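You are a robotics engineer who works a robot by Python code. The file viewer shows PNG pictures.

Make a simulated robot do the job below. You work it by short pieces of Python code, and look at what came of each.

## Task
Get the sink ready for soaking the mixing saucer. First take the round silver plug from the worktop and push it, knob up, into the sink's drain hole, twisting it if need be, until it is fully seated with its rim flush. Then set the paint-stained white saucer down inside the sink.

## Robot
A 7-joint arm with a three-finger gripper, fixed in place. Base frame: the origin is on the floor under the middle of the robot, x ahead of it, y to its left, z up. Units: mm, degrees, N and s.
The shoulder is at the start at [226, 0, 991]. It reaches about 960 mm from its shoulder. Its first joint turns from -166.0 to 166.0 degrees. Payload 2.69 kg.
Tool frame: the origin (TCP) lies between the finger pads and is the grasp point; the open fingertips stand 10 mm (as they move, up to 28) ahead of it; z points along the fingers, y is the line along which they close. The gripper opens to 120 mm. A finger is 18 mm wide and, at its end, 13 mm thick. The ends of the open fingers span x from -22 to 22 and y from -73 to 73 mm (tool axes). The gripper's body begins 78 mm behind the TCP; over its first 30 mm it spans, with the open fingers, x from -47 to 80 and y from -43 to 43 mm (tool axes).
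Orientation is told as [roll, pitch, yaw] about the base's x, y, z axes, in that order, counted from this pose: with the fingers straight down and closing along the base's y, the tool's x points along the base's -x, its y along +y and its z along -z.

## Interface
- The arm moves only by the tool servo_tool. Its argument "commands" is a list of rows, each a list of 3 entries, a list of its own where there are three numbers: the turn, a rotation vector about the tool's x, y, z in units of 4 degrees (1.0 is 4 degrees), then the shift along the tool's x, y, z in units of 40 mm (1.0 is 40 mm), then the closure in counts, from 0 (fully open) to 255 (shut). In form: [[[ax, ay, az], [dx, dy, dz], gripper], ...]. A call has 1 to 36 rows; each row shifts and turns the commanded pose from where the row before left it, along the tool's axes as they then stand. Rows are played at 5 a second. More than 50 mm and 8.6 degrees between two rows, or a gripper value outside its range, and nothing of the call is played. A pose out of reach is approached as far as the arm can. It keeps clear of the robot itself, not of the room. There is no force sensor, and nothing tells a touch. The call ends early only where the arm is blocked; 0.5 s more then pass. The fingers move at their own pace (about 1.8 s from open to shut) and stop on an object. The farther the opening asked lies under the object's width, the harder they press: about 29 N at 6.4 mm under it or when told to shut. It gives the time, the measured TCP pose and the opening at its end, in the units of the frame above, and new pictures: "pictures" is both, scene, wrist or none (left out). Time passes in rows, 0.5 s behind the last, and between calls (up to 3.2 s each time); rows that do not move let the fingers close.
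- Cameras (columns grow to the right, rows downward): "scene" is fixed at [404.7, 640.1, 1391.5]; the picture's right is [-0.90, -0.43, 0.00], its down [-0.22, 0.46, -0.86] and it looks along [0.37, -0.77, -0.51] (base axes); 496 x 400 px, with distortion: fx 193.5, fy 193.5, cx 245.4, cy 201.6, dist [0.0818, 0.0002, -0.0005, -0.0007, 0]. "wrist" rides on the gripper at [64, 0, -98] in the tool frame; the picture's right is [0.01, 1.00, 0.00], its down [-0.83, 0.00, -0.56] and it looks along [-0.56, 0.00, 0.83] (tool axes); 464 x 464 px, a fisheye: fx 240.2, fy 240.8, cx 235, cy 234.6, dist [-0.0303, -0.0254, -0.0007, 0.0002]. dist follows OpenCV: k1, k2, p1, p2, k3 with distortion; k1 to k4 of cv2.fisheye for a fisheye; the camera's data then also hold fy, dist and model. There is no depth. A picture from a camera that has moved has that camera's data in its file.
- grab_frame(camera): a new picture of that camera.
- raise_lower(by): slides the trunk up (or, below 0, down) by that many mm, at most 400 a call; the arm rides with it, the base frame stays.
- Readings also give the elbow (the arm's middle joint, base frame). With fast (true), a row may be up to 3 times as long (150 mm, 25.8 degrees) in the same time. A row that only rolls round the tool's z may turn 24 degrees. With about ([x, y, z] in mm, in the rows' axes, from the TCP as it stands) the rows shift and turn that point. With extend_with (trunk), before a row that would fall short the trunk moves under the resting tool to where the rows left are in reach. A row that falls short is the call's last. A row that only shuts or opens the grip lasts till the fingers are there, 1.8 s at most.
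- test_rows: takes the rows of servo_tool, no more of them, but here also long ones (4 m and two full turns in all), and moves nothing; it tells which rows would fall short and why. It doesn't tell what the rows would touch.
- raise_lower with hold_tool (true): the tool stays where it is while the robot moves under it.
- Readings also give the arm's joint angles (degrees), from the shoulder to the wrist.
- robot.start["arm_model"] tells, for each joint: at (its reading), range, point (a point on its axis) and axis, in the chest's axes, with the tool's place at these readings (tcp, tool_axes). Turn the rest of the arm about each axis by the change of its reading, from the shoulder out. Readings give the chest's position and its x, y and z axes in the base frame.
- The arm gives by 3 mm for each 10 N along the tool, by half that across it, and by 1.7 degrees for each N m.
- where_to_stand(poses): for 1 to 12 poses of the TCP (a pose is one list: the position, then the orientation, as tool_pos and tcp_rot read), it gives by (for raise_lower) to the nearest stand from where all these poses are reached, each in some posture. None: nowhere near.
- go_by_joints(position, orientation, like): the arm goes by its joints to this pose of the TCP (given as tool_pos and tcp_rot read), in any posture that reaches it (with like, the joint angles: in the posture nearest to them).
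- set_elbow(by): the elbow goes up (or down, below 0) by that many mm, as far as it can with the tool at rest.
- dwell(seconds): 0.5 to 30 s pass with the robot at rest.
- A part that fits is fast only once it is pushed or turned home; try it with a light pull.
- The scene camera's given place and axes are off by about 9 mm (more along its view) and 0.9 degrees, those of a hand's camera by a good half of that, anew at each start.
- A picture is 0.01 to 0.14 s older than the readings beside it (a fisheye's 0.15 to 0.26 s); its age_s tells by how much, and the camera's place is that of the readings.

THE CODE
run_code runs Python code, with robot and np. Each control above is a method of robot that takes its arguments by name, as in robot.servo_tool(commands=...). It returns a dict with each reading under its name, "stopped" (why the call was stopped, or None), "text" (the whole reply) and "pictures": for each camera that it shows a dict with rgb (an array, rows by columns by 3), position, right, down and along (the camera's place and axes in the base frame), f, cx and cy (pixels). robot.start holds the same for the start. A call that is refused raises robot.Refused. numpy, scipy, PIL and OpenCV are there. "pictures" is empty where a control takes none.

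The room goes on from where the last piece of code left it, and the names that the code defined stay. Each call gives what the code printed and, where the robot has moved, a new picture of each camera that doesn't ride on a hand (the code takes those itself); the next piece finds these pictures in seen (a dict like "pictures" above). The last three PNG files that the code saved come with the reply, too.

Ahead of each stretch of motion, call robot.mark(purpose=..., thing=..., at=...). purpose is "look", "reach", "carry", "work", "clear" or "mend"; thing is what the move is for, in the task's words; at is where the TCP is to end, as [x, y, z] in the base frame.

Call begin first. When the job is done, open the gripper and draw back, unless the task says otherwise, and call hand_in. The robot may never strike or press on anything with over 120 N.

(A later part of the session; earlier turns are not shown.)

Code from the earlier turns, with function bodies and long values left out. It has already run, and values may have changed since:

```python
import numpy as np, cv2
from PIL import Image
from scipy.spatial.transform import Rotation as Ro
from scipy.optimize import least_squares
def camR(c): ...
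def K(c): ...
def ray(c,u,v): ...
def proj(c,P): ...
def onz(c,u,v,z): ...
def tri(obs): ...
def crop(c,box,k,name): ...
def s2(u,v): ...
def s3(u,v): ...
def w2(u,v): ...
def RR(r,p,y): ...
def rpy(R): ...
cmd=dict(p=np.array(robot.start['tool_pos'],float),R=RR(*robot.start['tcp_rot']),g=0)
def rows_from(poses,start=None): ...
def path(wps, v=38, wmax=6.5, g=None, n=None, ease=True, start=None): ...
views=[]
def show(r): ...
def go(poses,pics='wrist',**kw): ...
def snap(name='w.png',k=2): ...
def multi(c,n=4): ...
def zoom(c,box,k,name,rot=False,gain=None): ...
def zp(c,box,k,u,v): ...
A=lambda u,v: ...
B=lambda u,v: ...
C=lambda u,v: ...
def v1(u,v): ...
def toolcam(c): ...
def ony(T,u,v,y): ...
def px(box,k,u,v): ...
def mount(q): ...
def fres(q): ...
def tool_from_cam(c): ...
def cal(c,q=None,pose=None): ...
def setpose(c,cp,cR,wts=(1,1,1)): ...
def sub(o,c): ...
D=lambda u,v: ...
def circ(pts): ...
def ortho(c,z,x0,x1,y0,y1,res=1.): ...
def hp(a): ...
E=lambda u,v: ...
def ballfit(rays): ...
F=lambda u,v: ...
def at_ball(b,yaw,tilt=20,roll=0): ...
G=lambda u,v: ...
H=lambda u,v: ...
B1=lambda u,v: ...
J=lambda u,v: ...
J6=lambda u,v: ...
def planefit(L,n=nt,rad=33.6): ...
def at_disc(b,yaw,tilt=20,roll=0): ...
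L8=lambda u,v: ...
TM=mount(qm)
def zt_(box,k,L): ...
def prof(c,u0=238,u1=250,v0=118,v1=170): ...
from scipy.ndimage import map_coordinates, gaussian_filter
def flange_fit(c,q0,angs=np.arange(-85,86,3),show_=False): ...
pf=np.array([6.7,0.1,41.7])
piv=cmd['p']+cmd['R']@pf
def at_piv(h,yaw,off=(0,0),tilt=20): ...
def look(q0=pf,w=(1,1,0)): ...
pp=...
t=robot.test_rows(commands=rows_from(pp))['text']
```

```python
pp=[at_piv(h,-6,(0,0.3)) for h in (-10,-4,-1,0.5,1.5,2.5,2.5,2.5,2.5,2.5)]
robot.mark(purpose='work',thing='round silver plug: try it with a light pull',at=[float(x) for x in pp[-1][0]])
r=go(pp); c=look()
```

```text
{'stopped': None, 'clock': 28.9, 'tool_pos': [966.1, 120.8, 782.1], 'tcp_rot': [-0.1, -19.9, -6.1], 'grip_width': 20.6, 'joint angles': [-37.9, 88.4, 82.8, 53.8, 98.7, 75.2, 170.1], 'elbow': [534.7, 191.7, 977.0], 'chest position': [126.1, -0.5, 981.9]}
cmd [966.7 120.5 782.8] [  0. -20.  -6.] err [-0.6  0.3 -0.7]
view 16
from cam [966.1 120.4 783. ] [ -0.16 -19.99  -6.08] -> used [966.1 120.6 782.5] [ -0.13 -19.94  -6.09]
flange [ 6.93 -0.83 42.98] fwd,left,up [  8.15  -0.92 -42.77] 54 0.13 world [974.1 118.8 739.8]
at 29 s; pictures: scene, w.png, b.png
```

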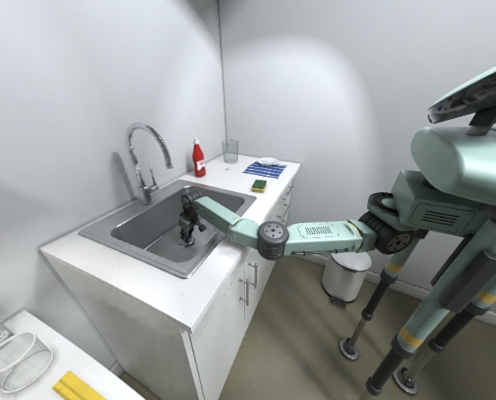

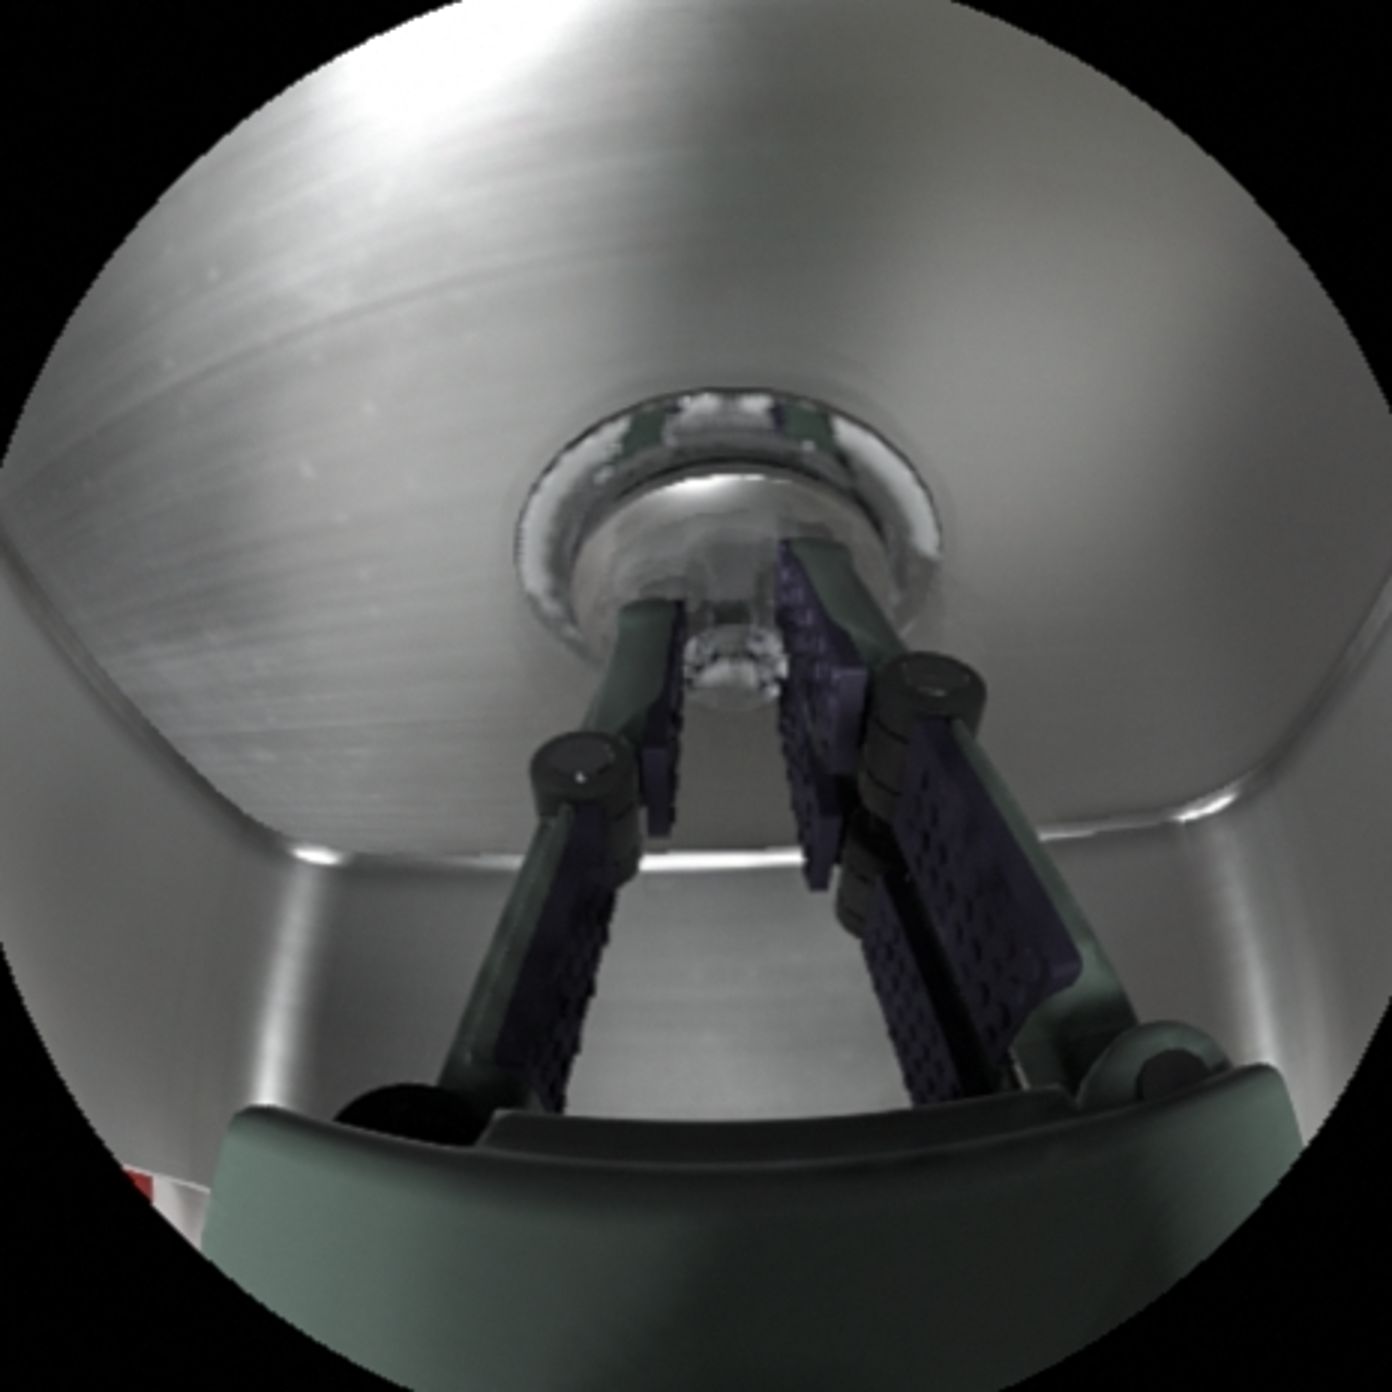

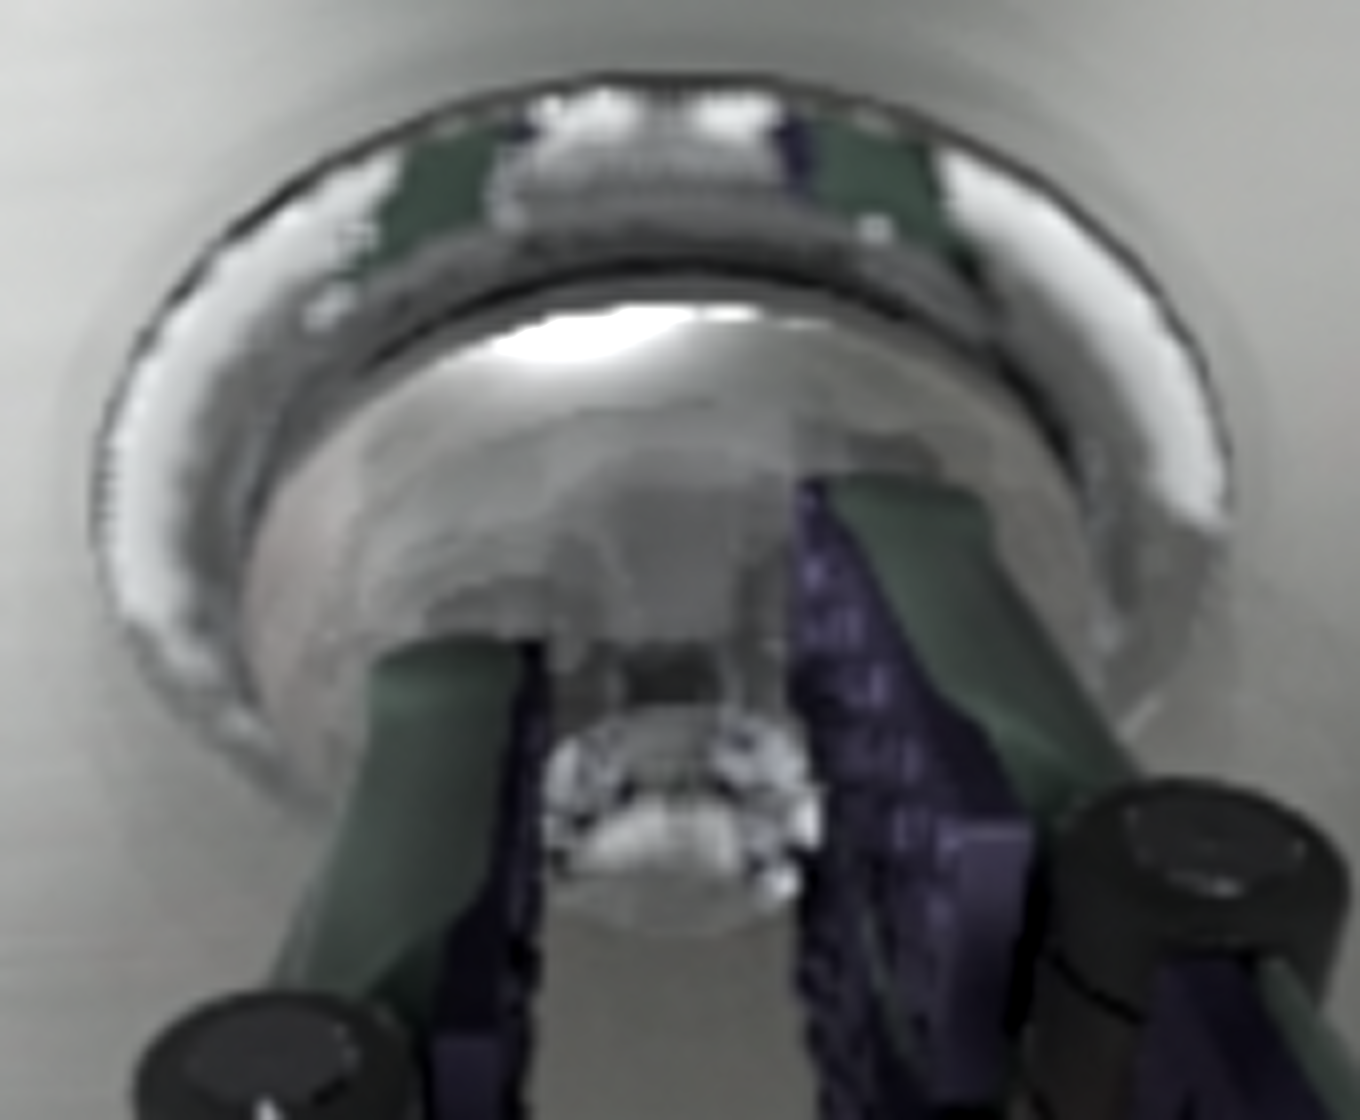

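```python
pb=np.array([5.6,-0.2,42.1])   # centre of the plug's underside in the tool frame (best guess)
c=views[-1]; q,_,_,_=flange_fit(c,pf); ctr=cmd['p']+cmd['R']@q; ctr[2]=738.8; print(ctr)
def at_c(h,yaw,fwd=0,left=0,tilt=20,roll=0,g=255):
    R=RR(roll,-tilt,yaw); a=np.radians(yaw)
    return (ctr+[fwd*np.cos(a)-left*np.sin(a),fwd*np.sin(a)+left*np.cos(a),h]-R@pb,R,g)
pp=[at_c(4,-4,-1.5,tilt=18),at_c(4,-2,-3.5,tilt=15),at_c(1.5,0,-3.5,tilt=15),at_c(-0.5,0,-3.5,tilt=15),at_c(-0.5,0,-3.5,tilt=15),at_c(-0.5,0,-3.5,tilt=15)]
t=robot.test_rows(commands=rows_from(pp))['text']; print(t)
if 'every row' in t:
    robot.mark(purpose='work',thing='round silver plug: tip its edge into the drain hole',at=[float(x) for x in pp[-1][0]])
    r=go(pp); c=look(q0=[2.5,0,42.5]); q,_,_,_=flange_fit(c,[2.5,0,42.5]); print('plug bottom centre - flange',(c['R']@(pb-q)).round(2))
```

```text
[974.7925355 118.7985851 738.8      ]
every row is in reach
{'stopped': None, 'clock': 30.3, 'tool_pos': [965.9, 120.0, 781.7], 'tcp_rot': [0.1, -15.1, 0.0], 'grip_width': 19.9, 'joint angles': [-33.0, 89.8, 83.8, 46.5, 98.0, 79.7, 166.5], 'elbow': [547.4, 167.3, 985.2], 'chest position': [125.9, -0.6, 982.0]}
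cmd [965.8 119.  780.4] [  0. -15.   0.] err [0.1 1.  1.3]
view 17
from cam [966.1 119.6 781.2] [  0.18 -15.14   0.06] -> used [966.  119.8 781.5] [  0.14 -15.12   0.03]
flange [ 3.19  0.35 44.42] fwd,left,up [  8.51   0.46 -43.71] 53 0.19 world [974.5 120.3 737.8]
plug bottom centre - flange [-2.93 -0.56  1.61]
at 30 s; pictures: scene, w.png, b.png
```

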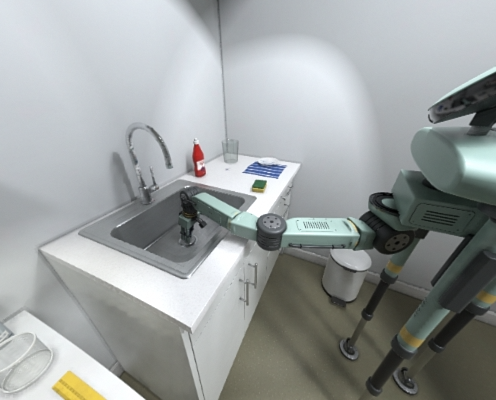

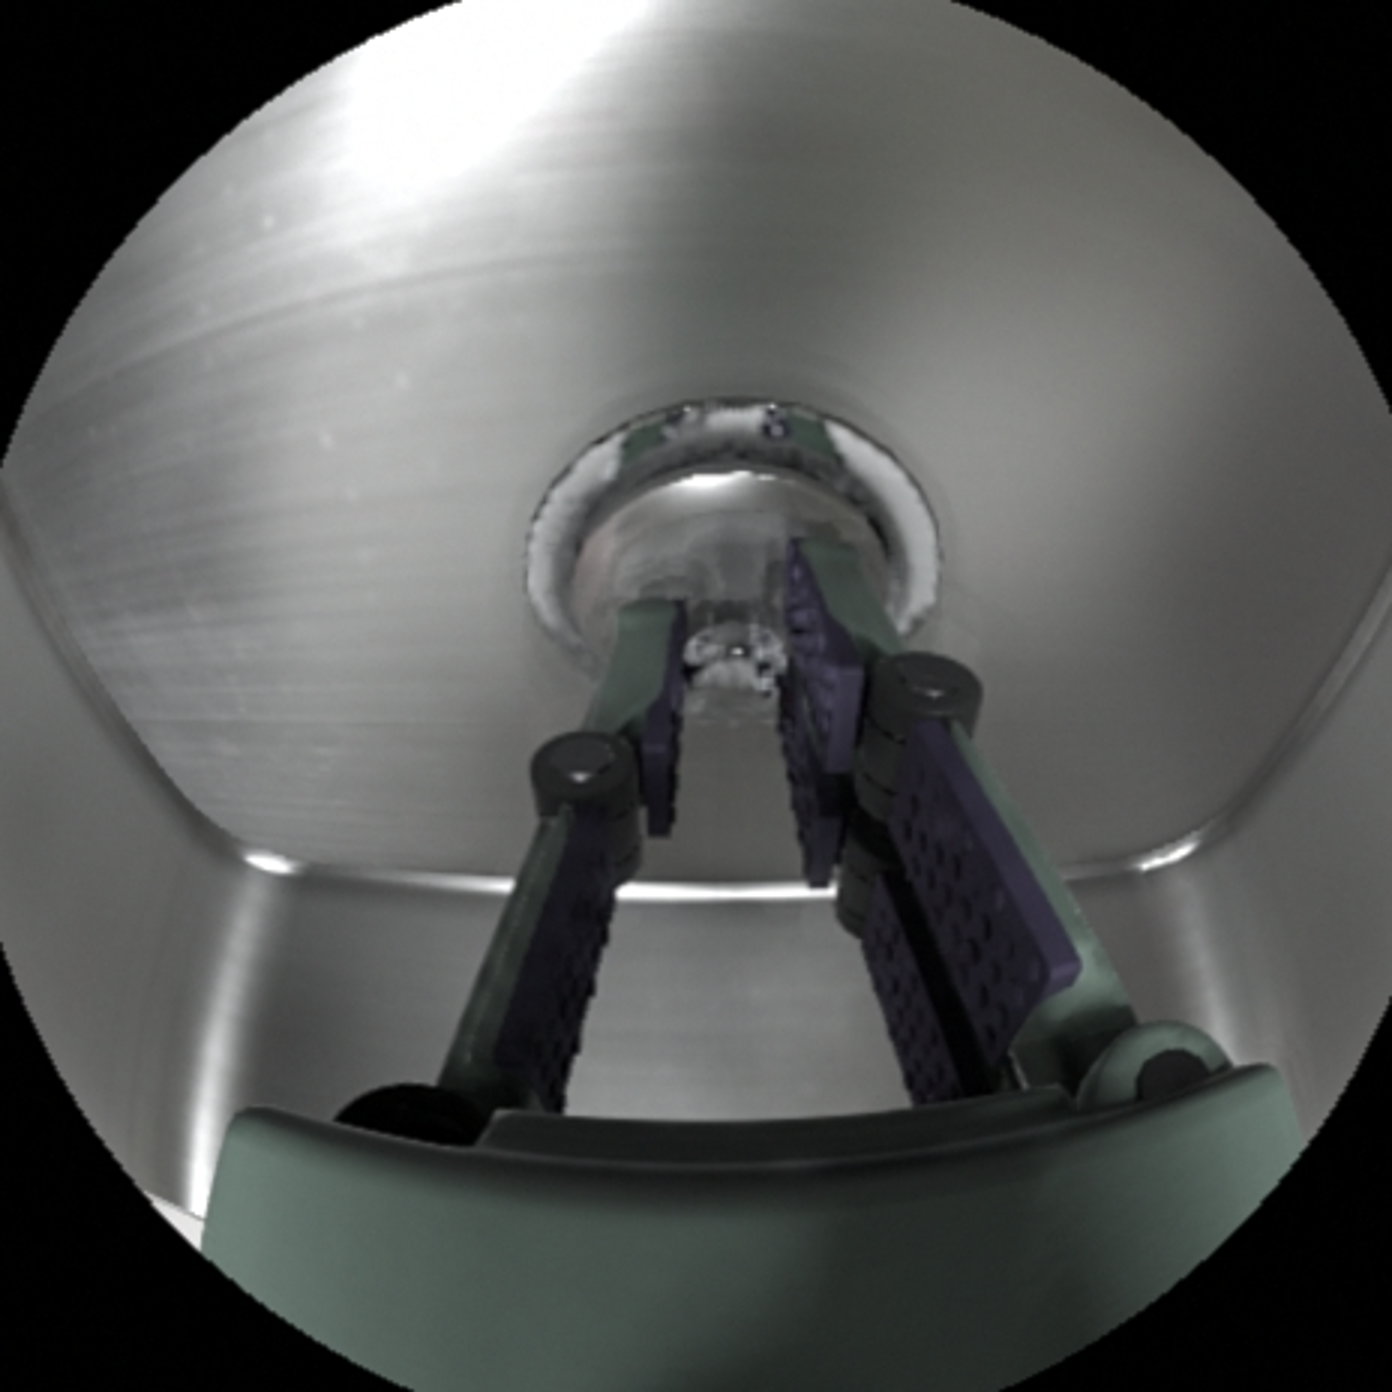

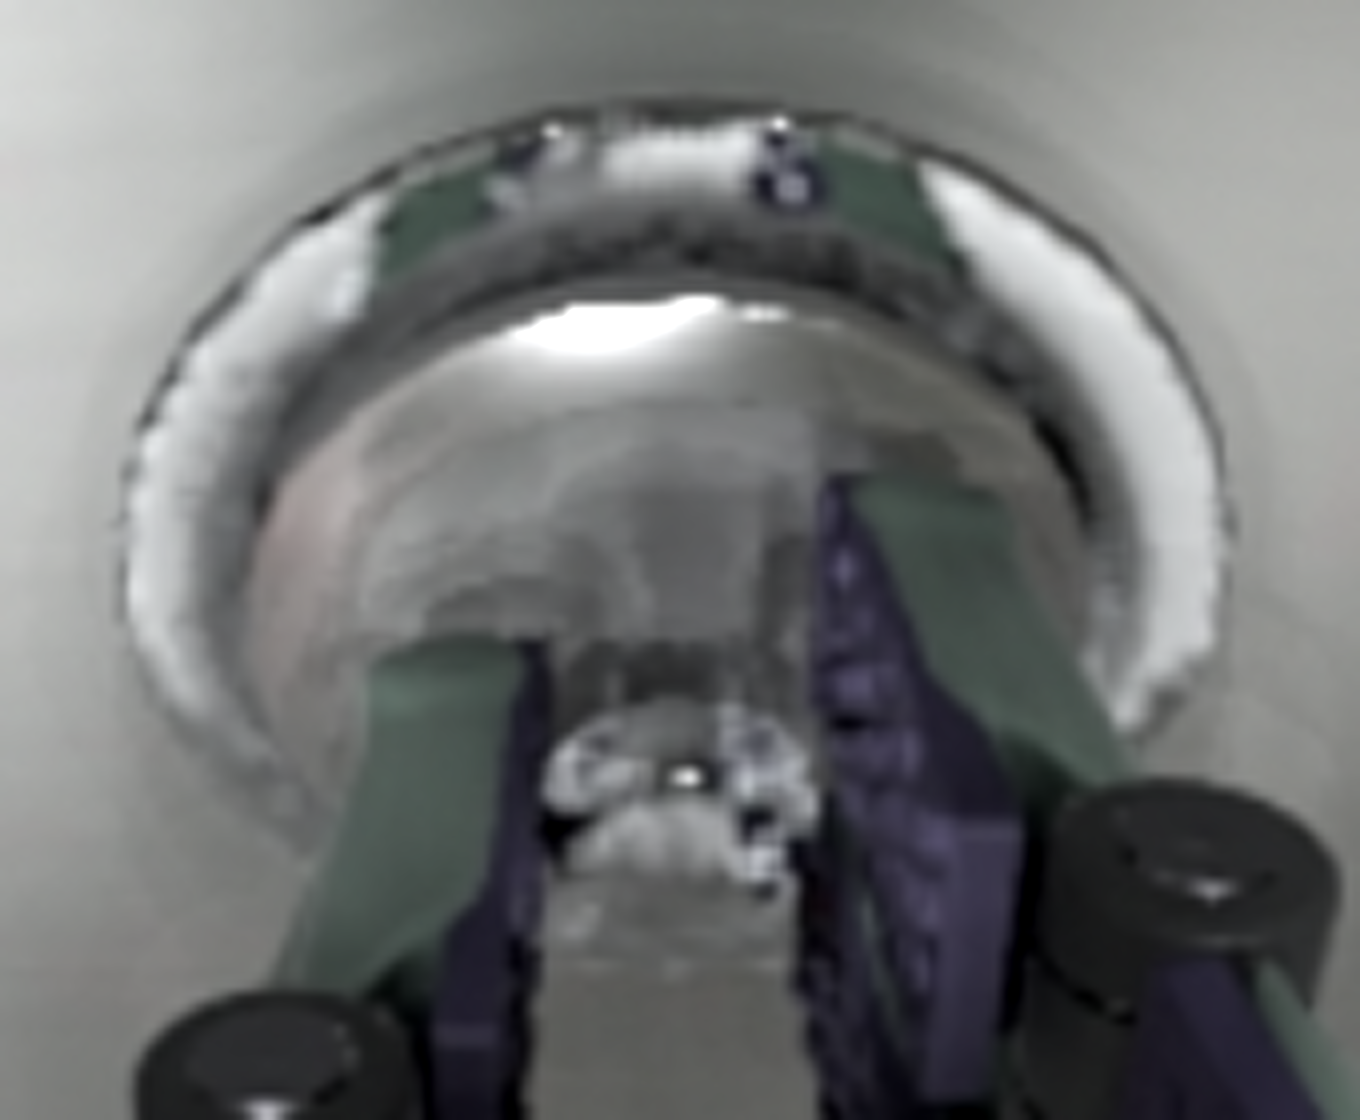

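```python
zoom(views[17],(222,200,268,245),24,'a.png',gain=(10,200)); zoom(views[16],(222,200,268,245),24,'c.png',gain=(10,200))
for nm,(u,v) in dict(v17=(680,815),v16=(678,822),v9=(678,790)).items():
    uu,vv=px((160,120),8,u,v); d_=ray(TM,uu,vv)
    print(nm,[ (TM['position']+d_*(x-TM['position'][0])/d_[0]).round(1) for x in (1,0,-1)])
```

```text
v17 [array([ 1. , -0.5, 16.5]), array([ 0. , -0.5, 18.2]), array([-1. , -0.4, 19.8])]
v16 [array([ 1. , -0.7, 15.6]), array([ 0. , -0.6, 17.2]), array([-1. , -0.5, 18.9])]
v9 [array([ 1. , -0.6, 19.9]), array([ 0. , -0.5, 21.7]), array([-1. , -0.4, 23.4])]
at 30 s; pictures: a.png, c.png
```

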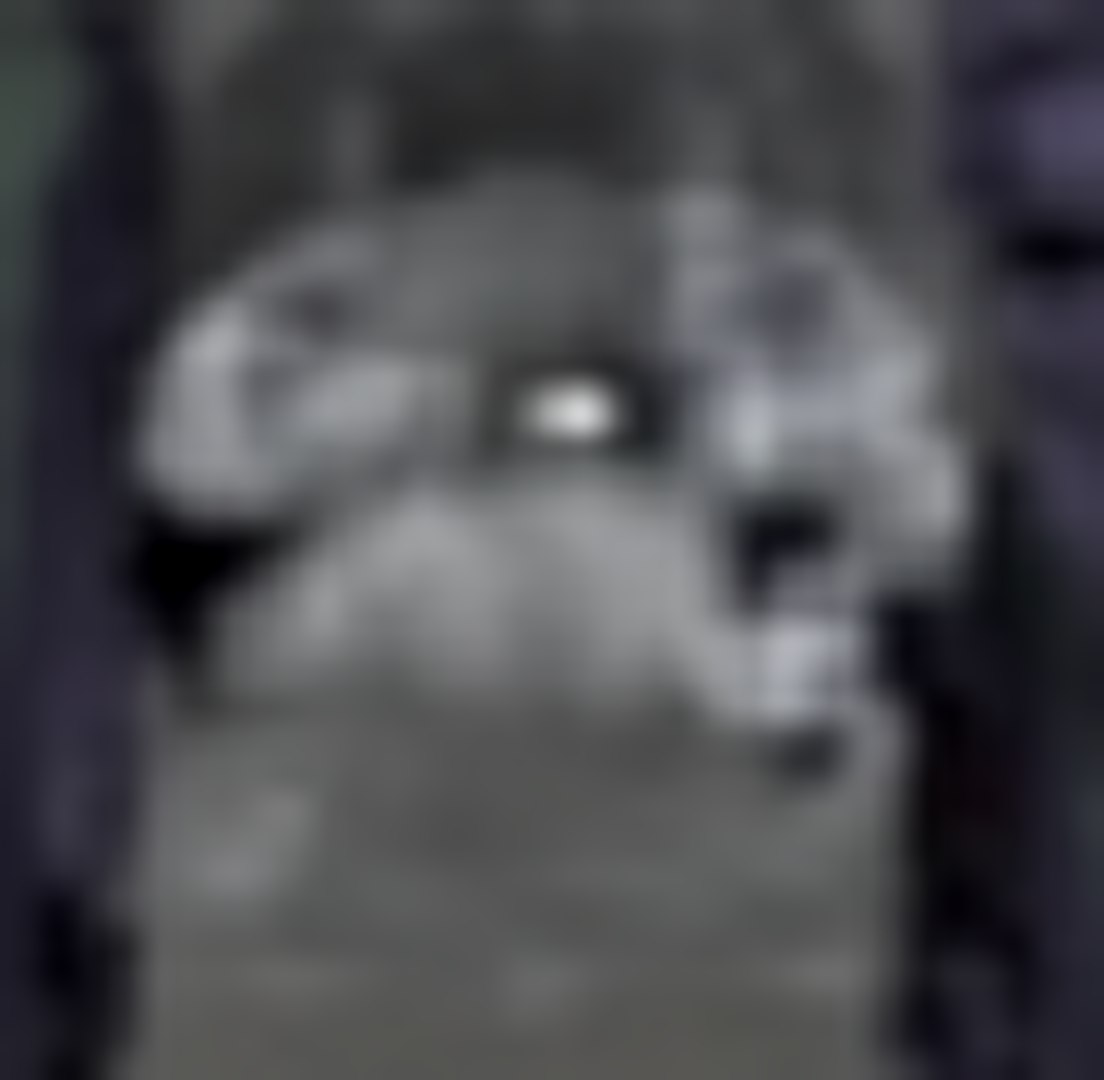

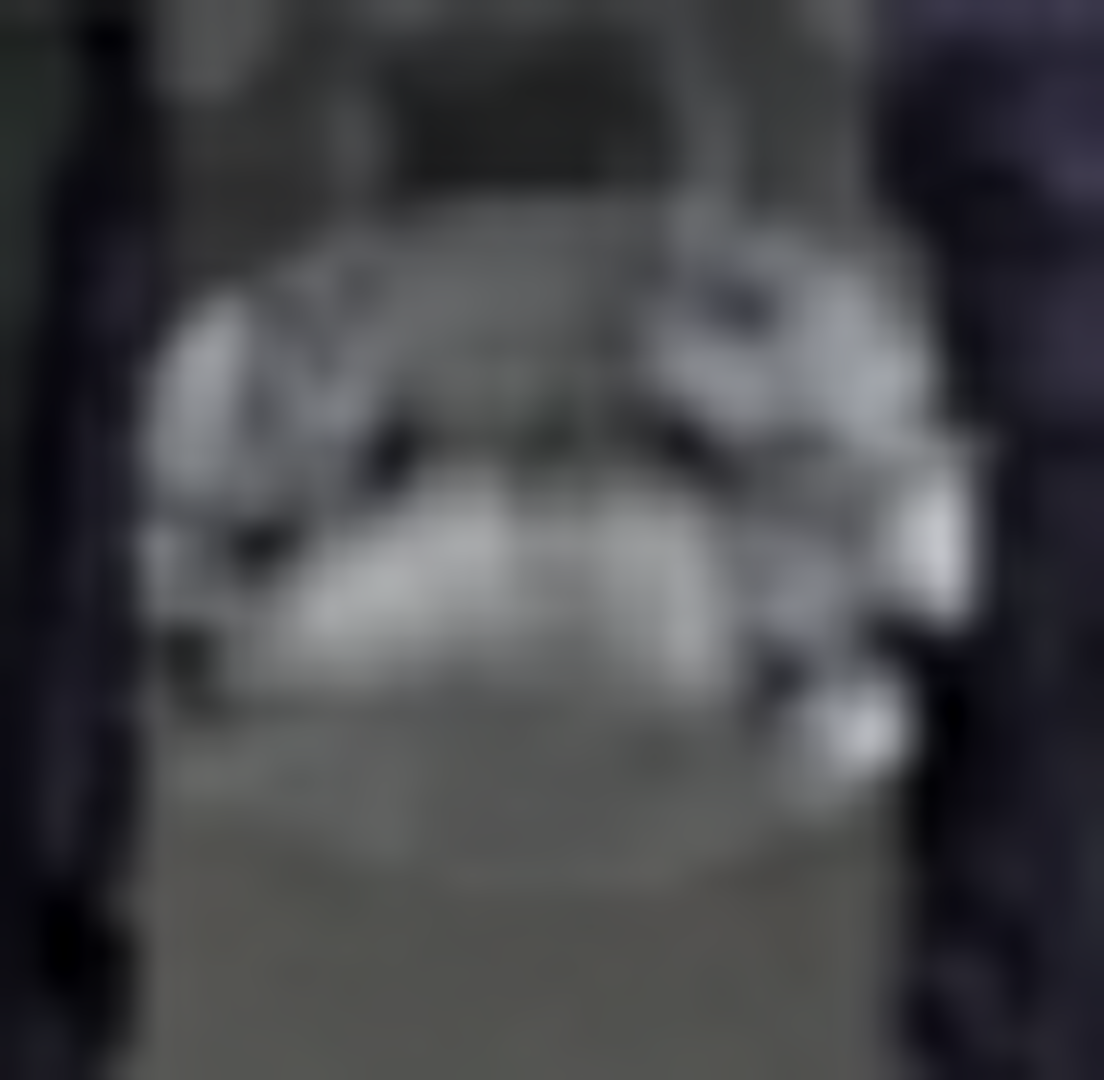

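```python
kb=np.array([0,0,19.]); kw=np.array([974.9,119.3,763.3])
def at_k(h,yaw,tilt,spin=0,off=(0,0),g=255):
    R=RR(0,-tilt,yaw)@Ro.from_euler('z',spin,degrees=True).as_matrix(); return (kw+[off[0],off[1],h]-R@kb,R,g)
print(cmd['p']+cmd['R']@kb)
pp=[at_k(0.5,3,14.5),at_k(-2,6,13),at_k(-5,8,11)]+[at_k(-5,8,11,-s_) for s_ in list(range(8,313,16))+[320,320]]
rows=rows_from(pp); print(len(rows))
t=robot.test_rows(commands=rows)['text']; print(t)
if 'every row' in t:
    robot.mark(purpose='work',thing='round silver plug: twist it home',at=[float(x) for x in pp[-1][0]])
    r=go(pp); c=views[-1]; Rn_=RR(*r['tcp_rot']); q0=Rn_.T@(np.array([974.5,120,738.2])-r['tool_pos']); c=look(q0=q0)
```

```text
[970.72300019 118.9985851  762.06227324]
25
every row is in reach
{'stopped': None, 'clock': 35.6, 'tool_pos': [970.0, 121.4, 778.6], 'tcp_rot': [7.1, -8.2, -32.5], 'grip_width': 20.0, 'joint angles': [-25.1, 90.7, 81.3, 32.2, 99.9, 84.8, -154.7], 'elbow': [569.1, 124.7, 980.7], 'chest position': [125.9, -0.7, 971.2]}
cmd [971.3 118.8 777. ] [  7.1  -8.4 -32.5] err [-1.3  2.6  1.6]
view 18
from cam [970.2 118.7 779.5] [  7.17  -8.28 -32.58] -> used [970.1 120.1 779.1] [  7.13  -8.24 -32.54]
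flange [ 2.5  -4.26 40.68] fwd,left,up [  3.4    0.76 -40.83] 49 0.21 world [973.4 118.9 738.2]
at 36 s; pictures: scene, w.png, b.png
```

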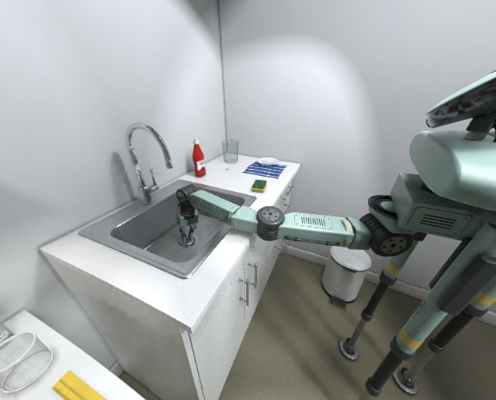

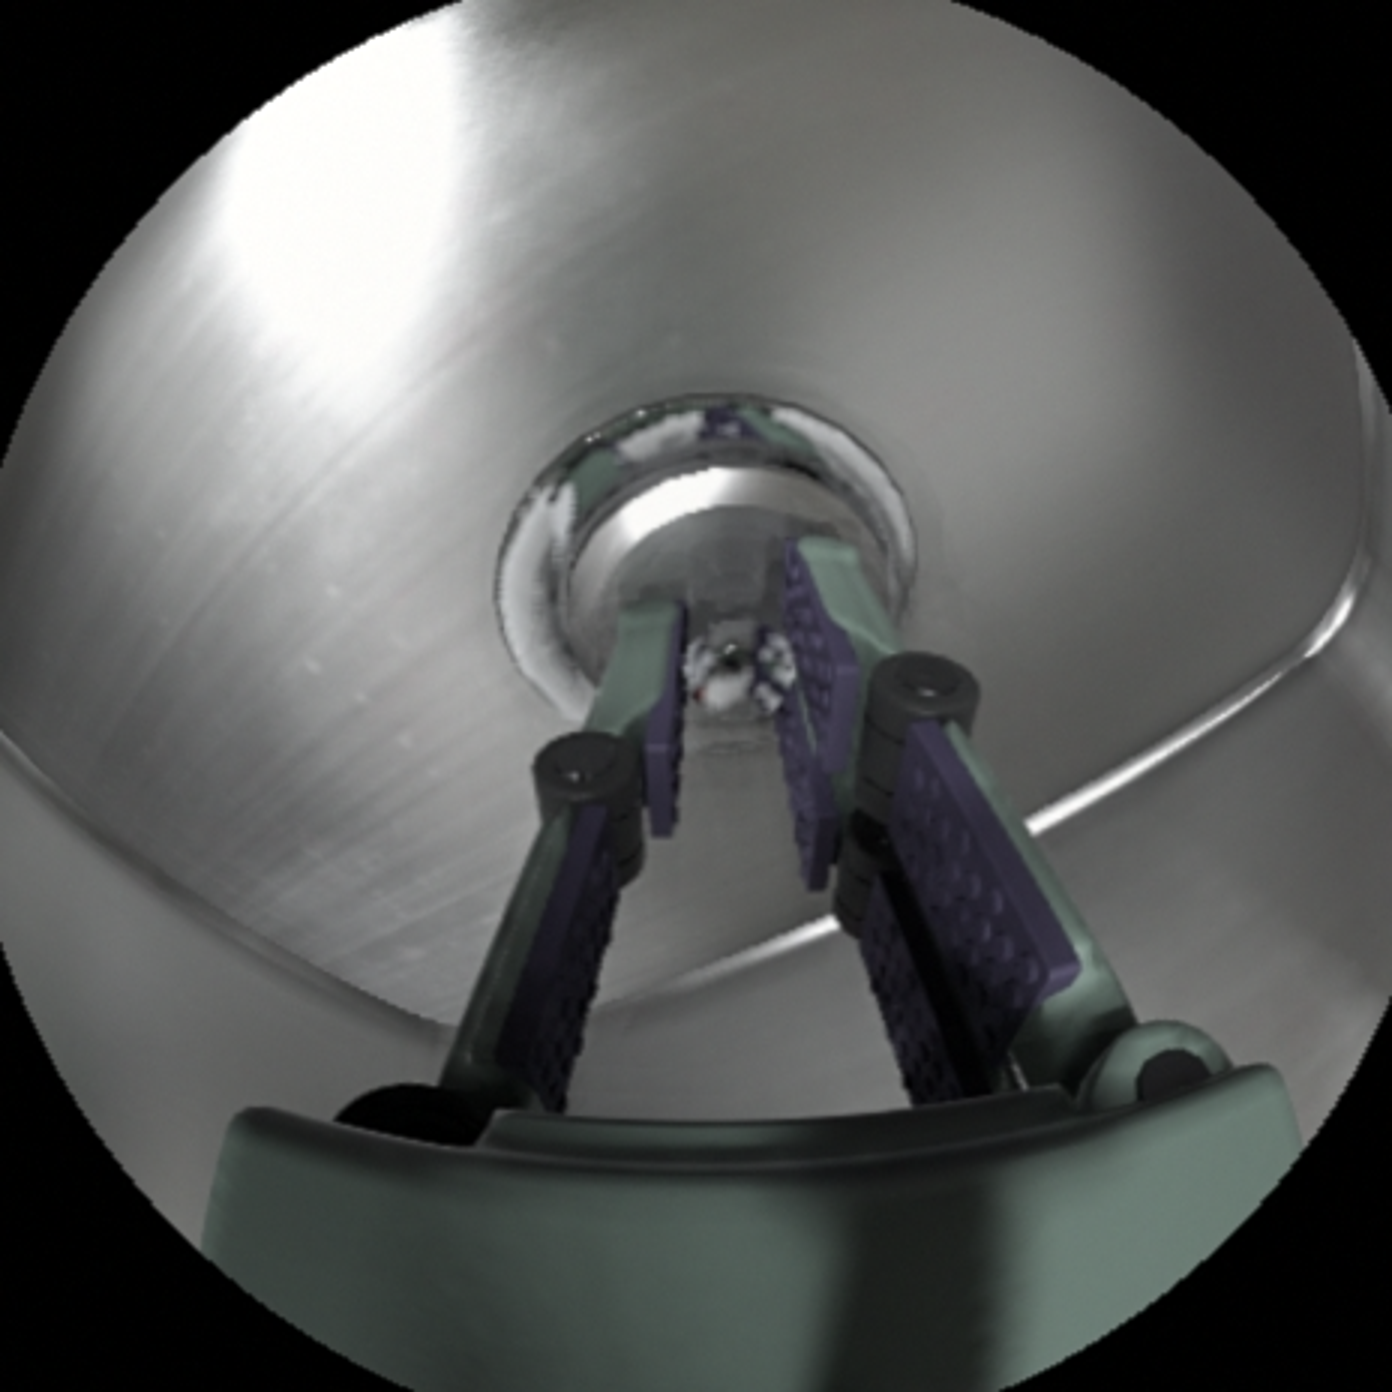

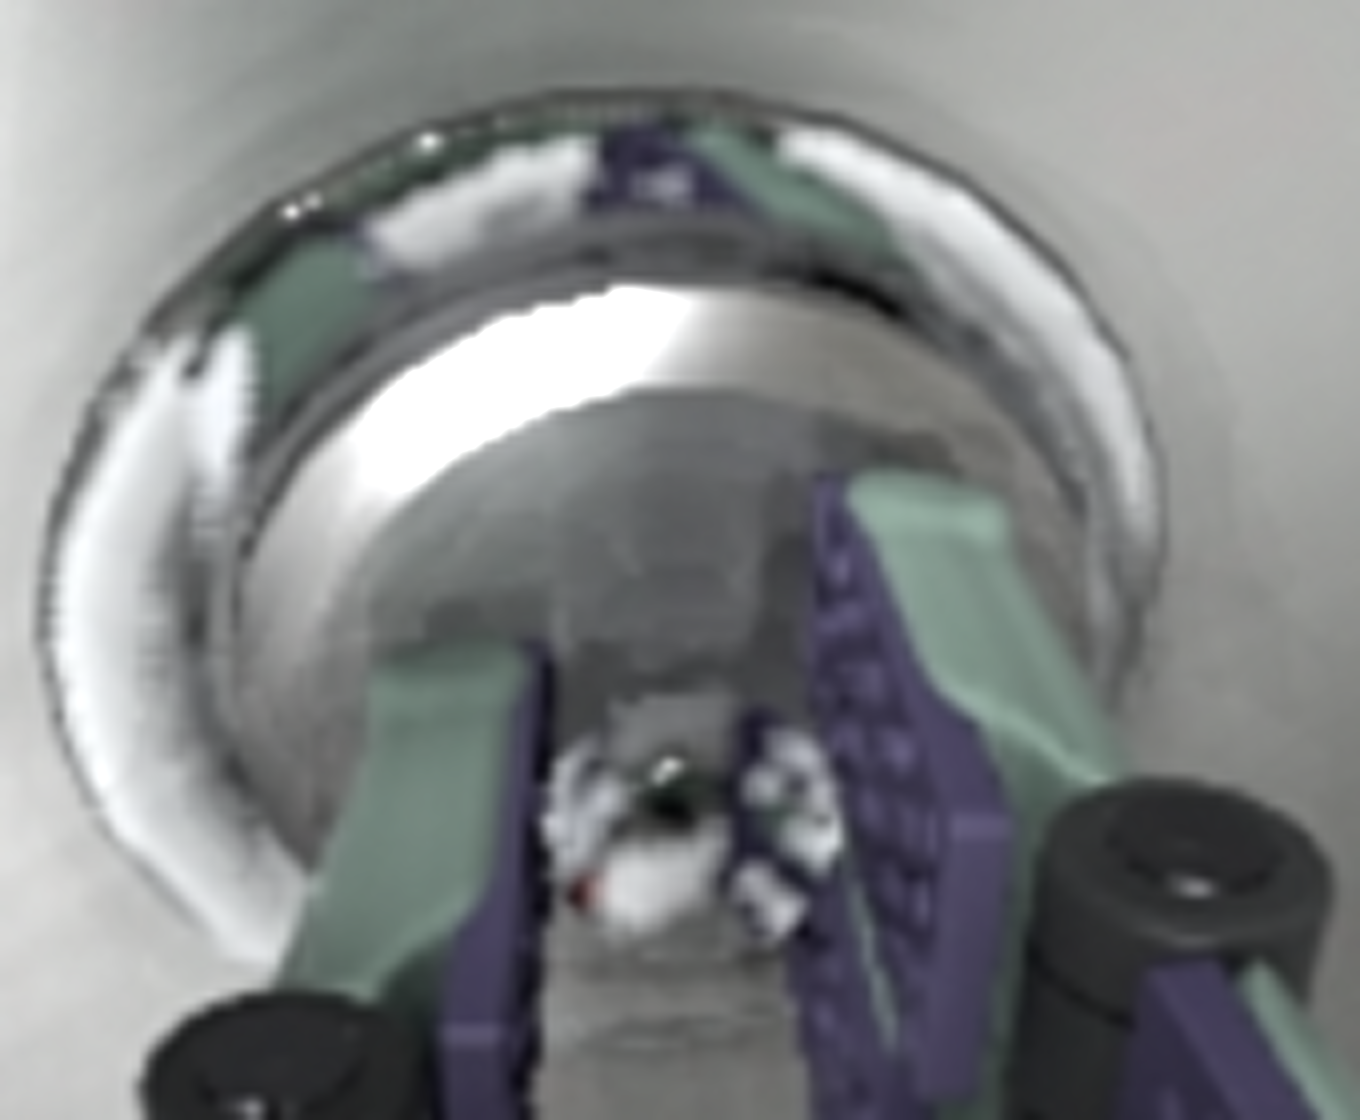

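```python
def rect(c,q,dz,res=.125,half=52):
    # rectified view about the flange centre q (tool frame), plane dz above it; up = forward
    n_=c['R'].T@np.array([0,0,1.]); cp=TM['position']-q; e1=cp-n_*(cp@n_); e1/=np.linalg.norm(e1); e2=np.cross(n_,e1)
    s_=np.arange(-half,half,res); X,Y=np.meshgrid(s_,s_,indexing='ij')
    P=q+n_*dz+X.reshape(-1,1)*e1+Y.reshape(-1,1)*e2
    uv=proj(TM,P).reshape(*X.shape,2).astype(np.float32)
    el=np.degrees(np.arctan2(cp@n_,cp@e1))
    return cv2.remap(c['avg'].astype(np.float32),uv[...,0],uv[...,1],cv2.INTER_CUBIC),el
Q={}
for i,q0 in ((13,[6.7,.1,41.7]),(15,[6,.7,41.8]),(17,[3.2,.35,44.4]),(18,[2.5,-4.3,40.7])): Q[i]=flange_fit(views[i],q0)[0]
ims=[]
for i in (13,15,17,18):
    a,el=rect(views[i],Q[i],7.5,res=1/7); a=np.clip(a*1.3,0,255).astype(np.uint8).copy(); print(i,el)
    for rr in (33,26): cv2.circle(a,(364,364),int(rr*7),(255,0,0),1)
    ims.append(a)
Image.fromarray(np.vstack([np.hstack(ims[:2]),np.hstack(ims[2:])])).save('a.png')
```

```text
13 45.97321259092627
15 45.34477522096436
17 49.749568243915995
18 54.98010984042201
at 36 s; pictures: a.png
```

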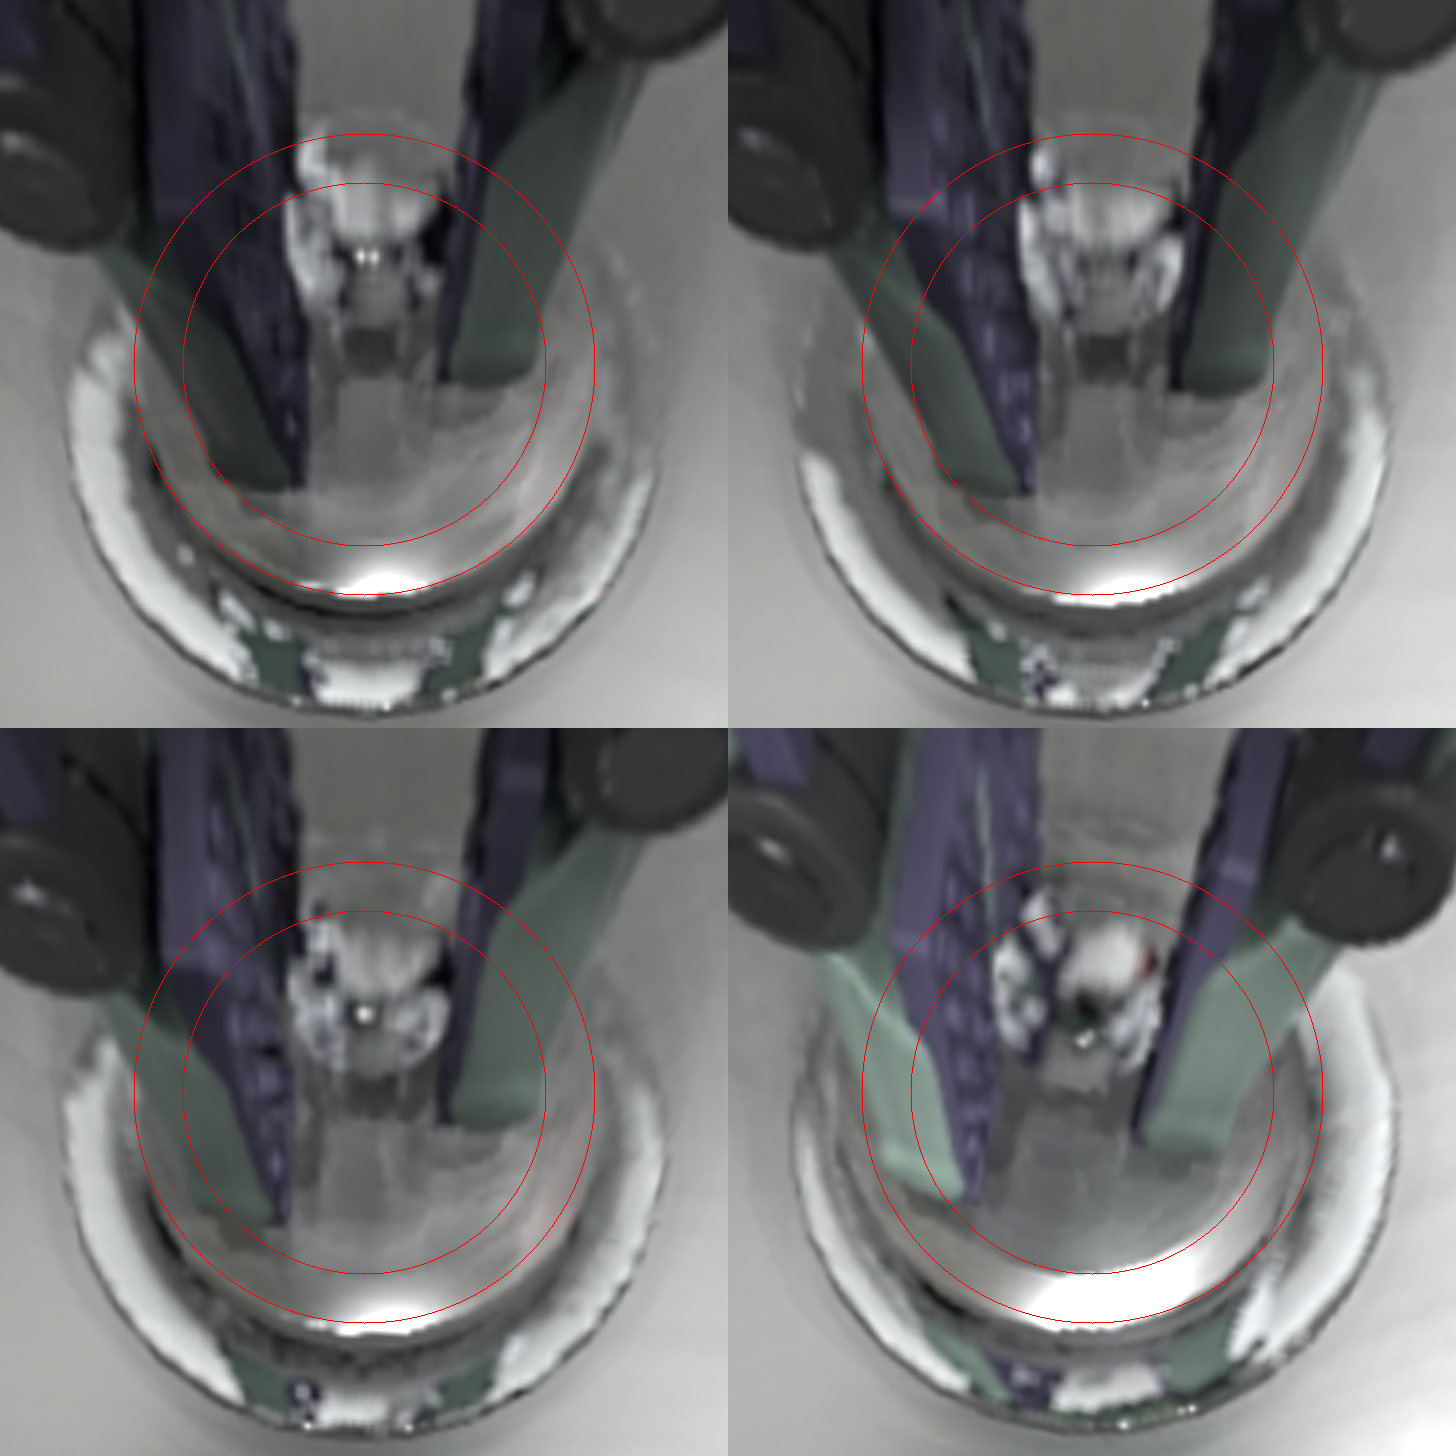

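```python
pp=[at_k(-9,8,11,-320,(0.7,0.8))]+[at_k(-9,8,11,-s_,(0.7,0.8)) for s_ in list(range(312,15,-16))+[16,16]]
rows=rows_from(pp); print(len(rows))
t=robot.test_rows(commands=rows)['text']; print(t)
if 'every row' in t:
    robot.mark(purpose='work',thing='round silver plug: twist it home',at=[float(x) for x in pp[-1][0]])
    r=go(pp); Rn_=RR(*r['tcp_rot']); q0=Rn_.T@(np.array([974.5,120,738.2])-r['tool_pos']); c=look(q0=q0)
```

```text
22
every row is in reach
{'stopped': None, 'clock': 40.2, 'tool_pos': [972.7, 114.5, 780.3], 'tcp_rot': [-3.6, -10.3, 24.8], 'grip_width': 20.0, 'joint angles': [-24.7, 92.6, 87.6, 31.2, 92.9, 82.8, 148.9], 'elbow': [568.4, 119.2, 989.1], 'chest position': [124.1, 0.1, 972.0]}
cmd [972.  119.6 773. ] [ -3.1 -10.6  24.3] err [ 0.7 -5.1  7.3]
view 19
from cam [970.7 115.1 780.3] [ -3.68 -10.3   24.9 ] -> used [971.7 114.8 780.3] [ -3.64 -10.3   24.85]
flange [ 3.68  4.15 41.22] fwd,left,up [  3.76   1.57 -41.39] 40 0.16 world [974.5 117.7 738.9]
at 40 s; pictures: scene, w.png, b.png
```

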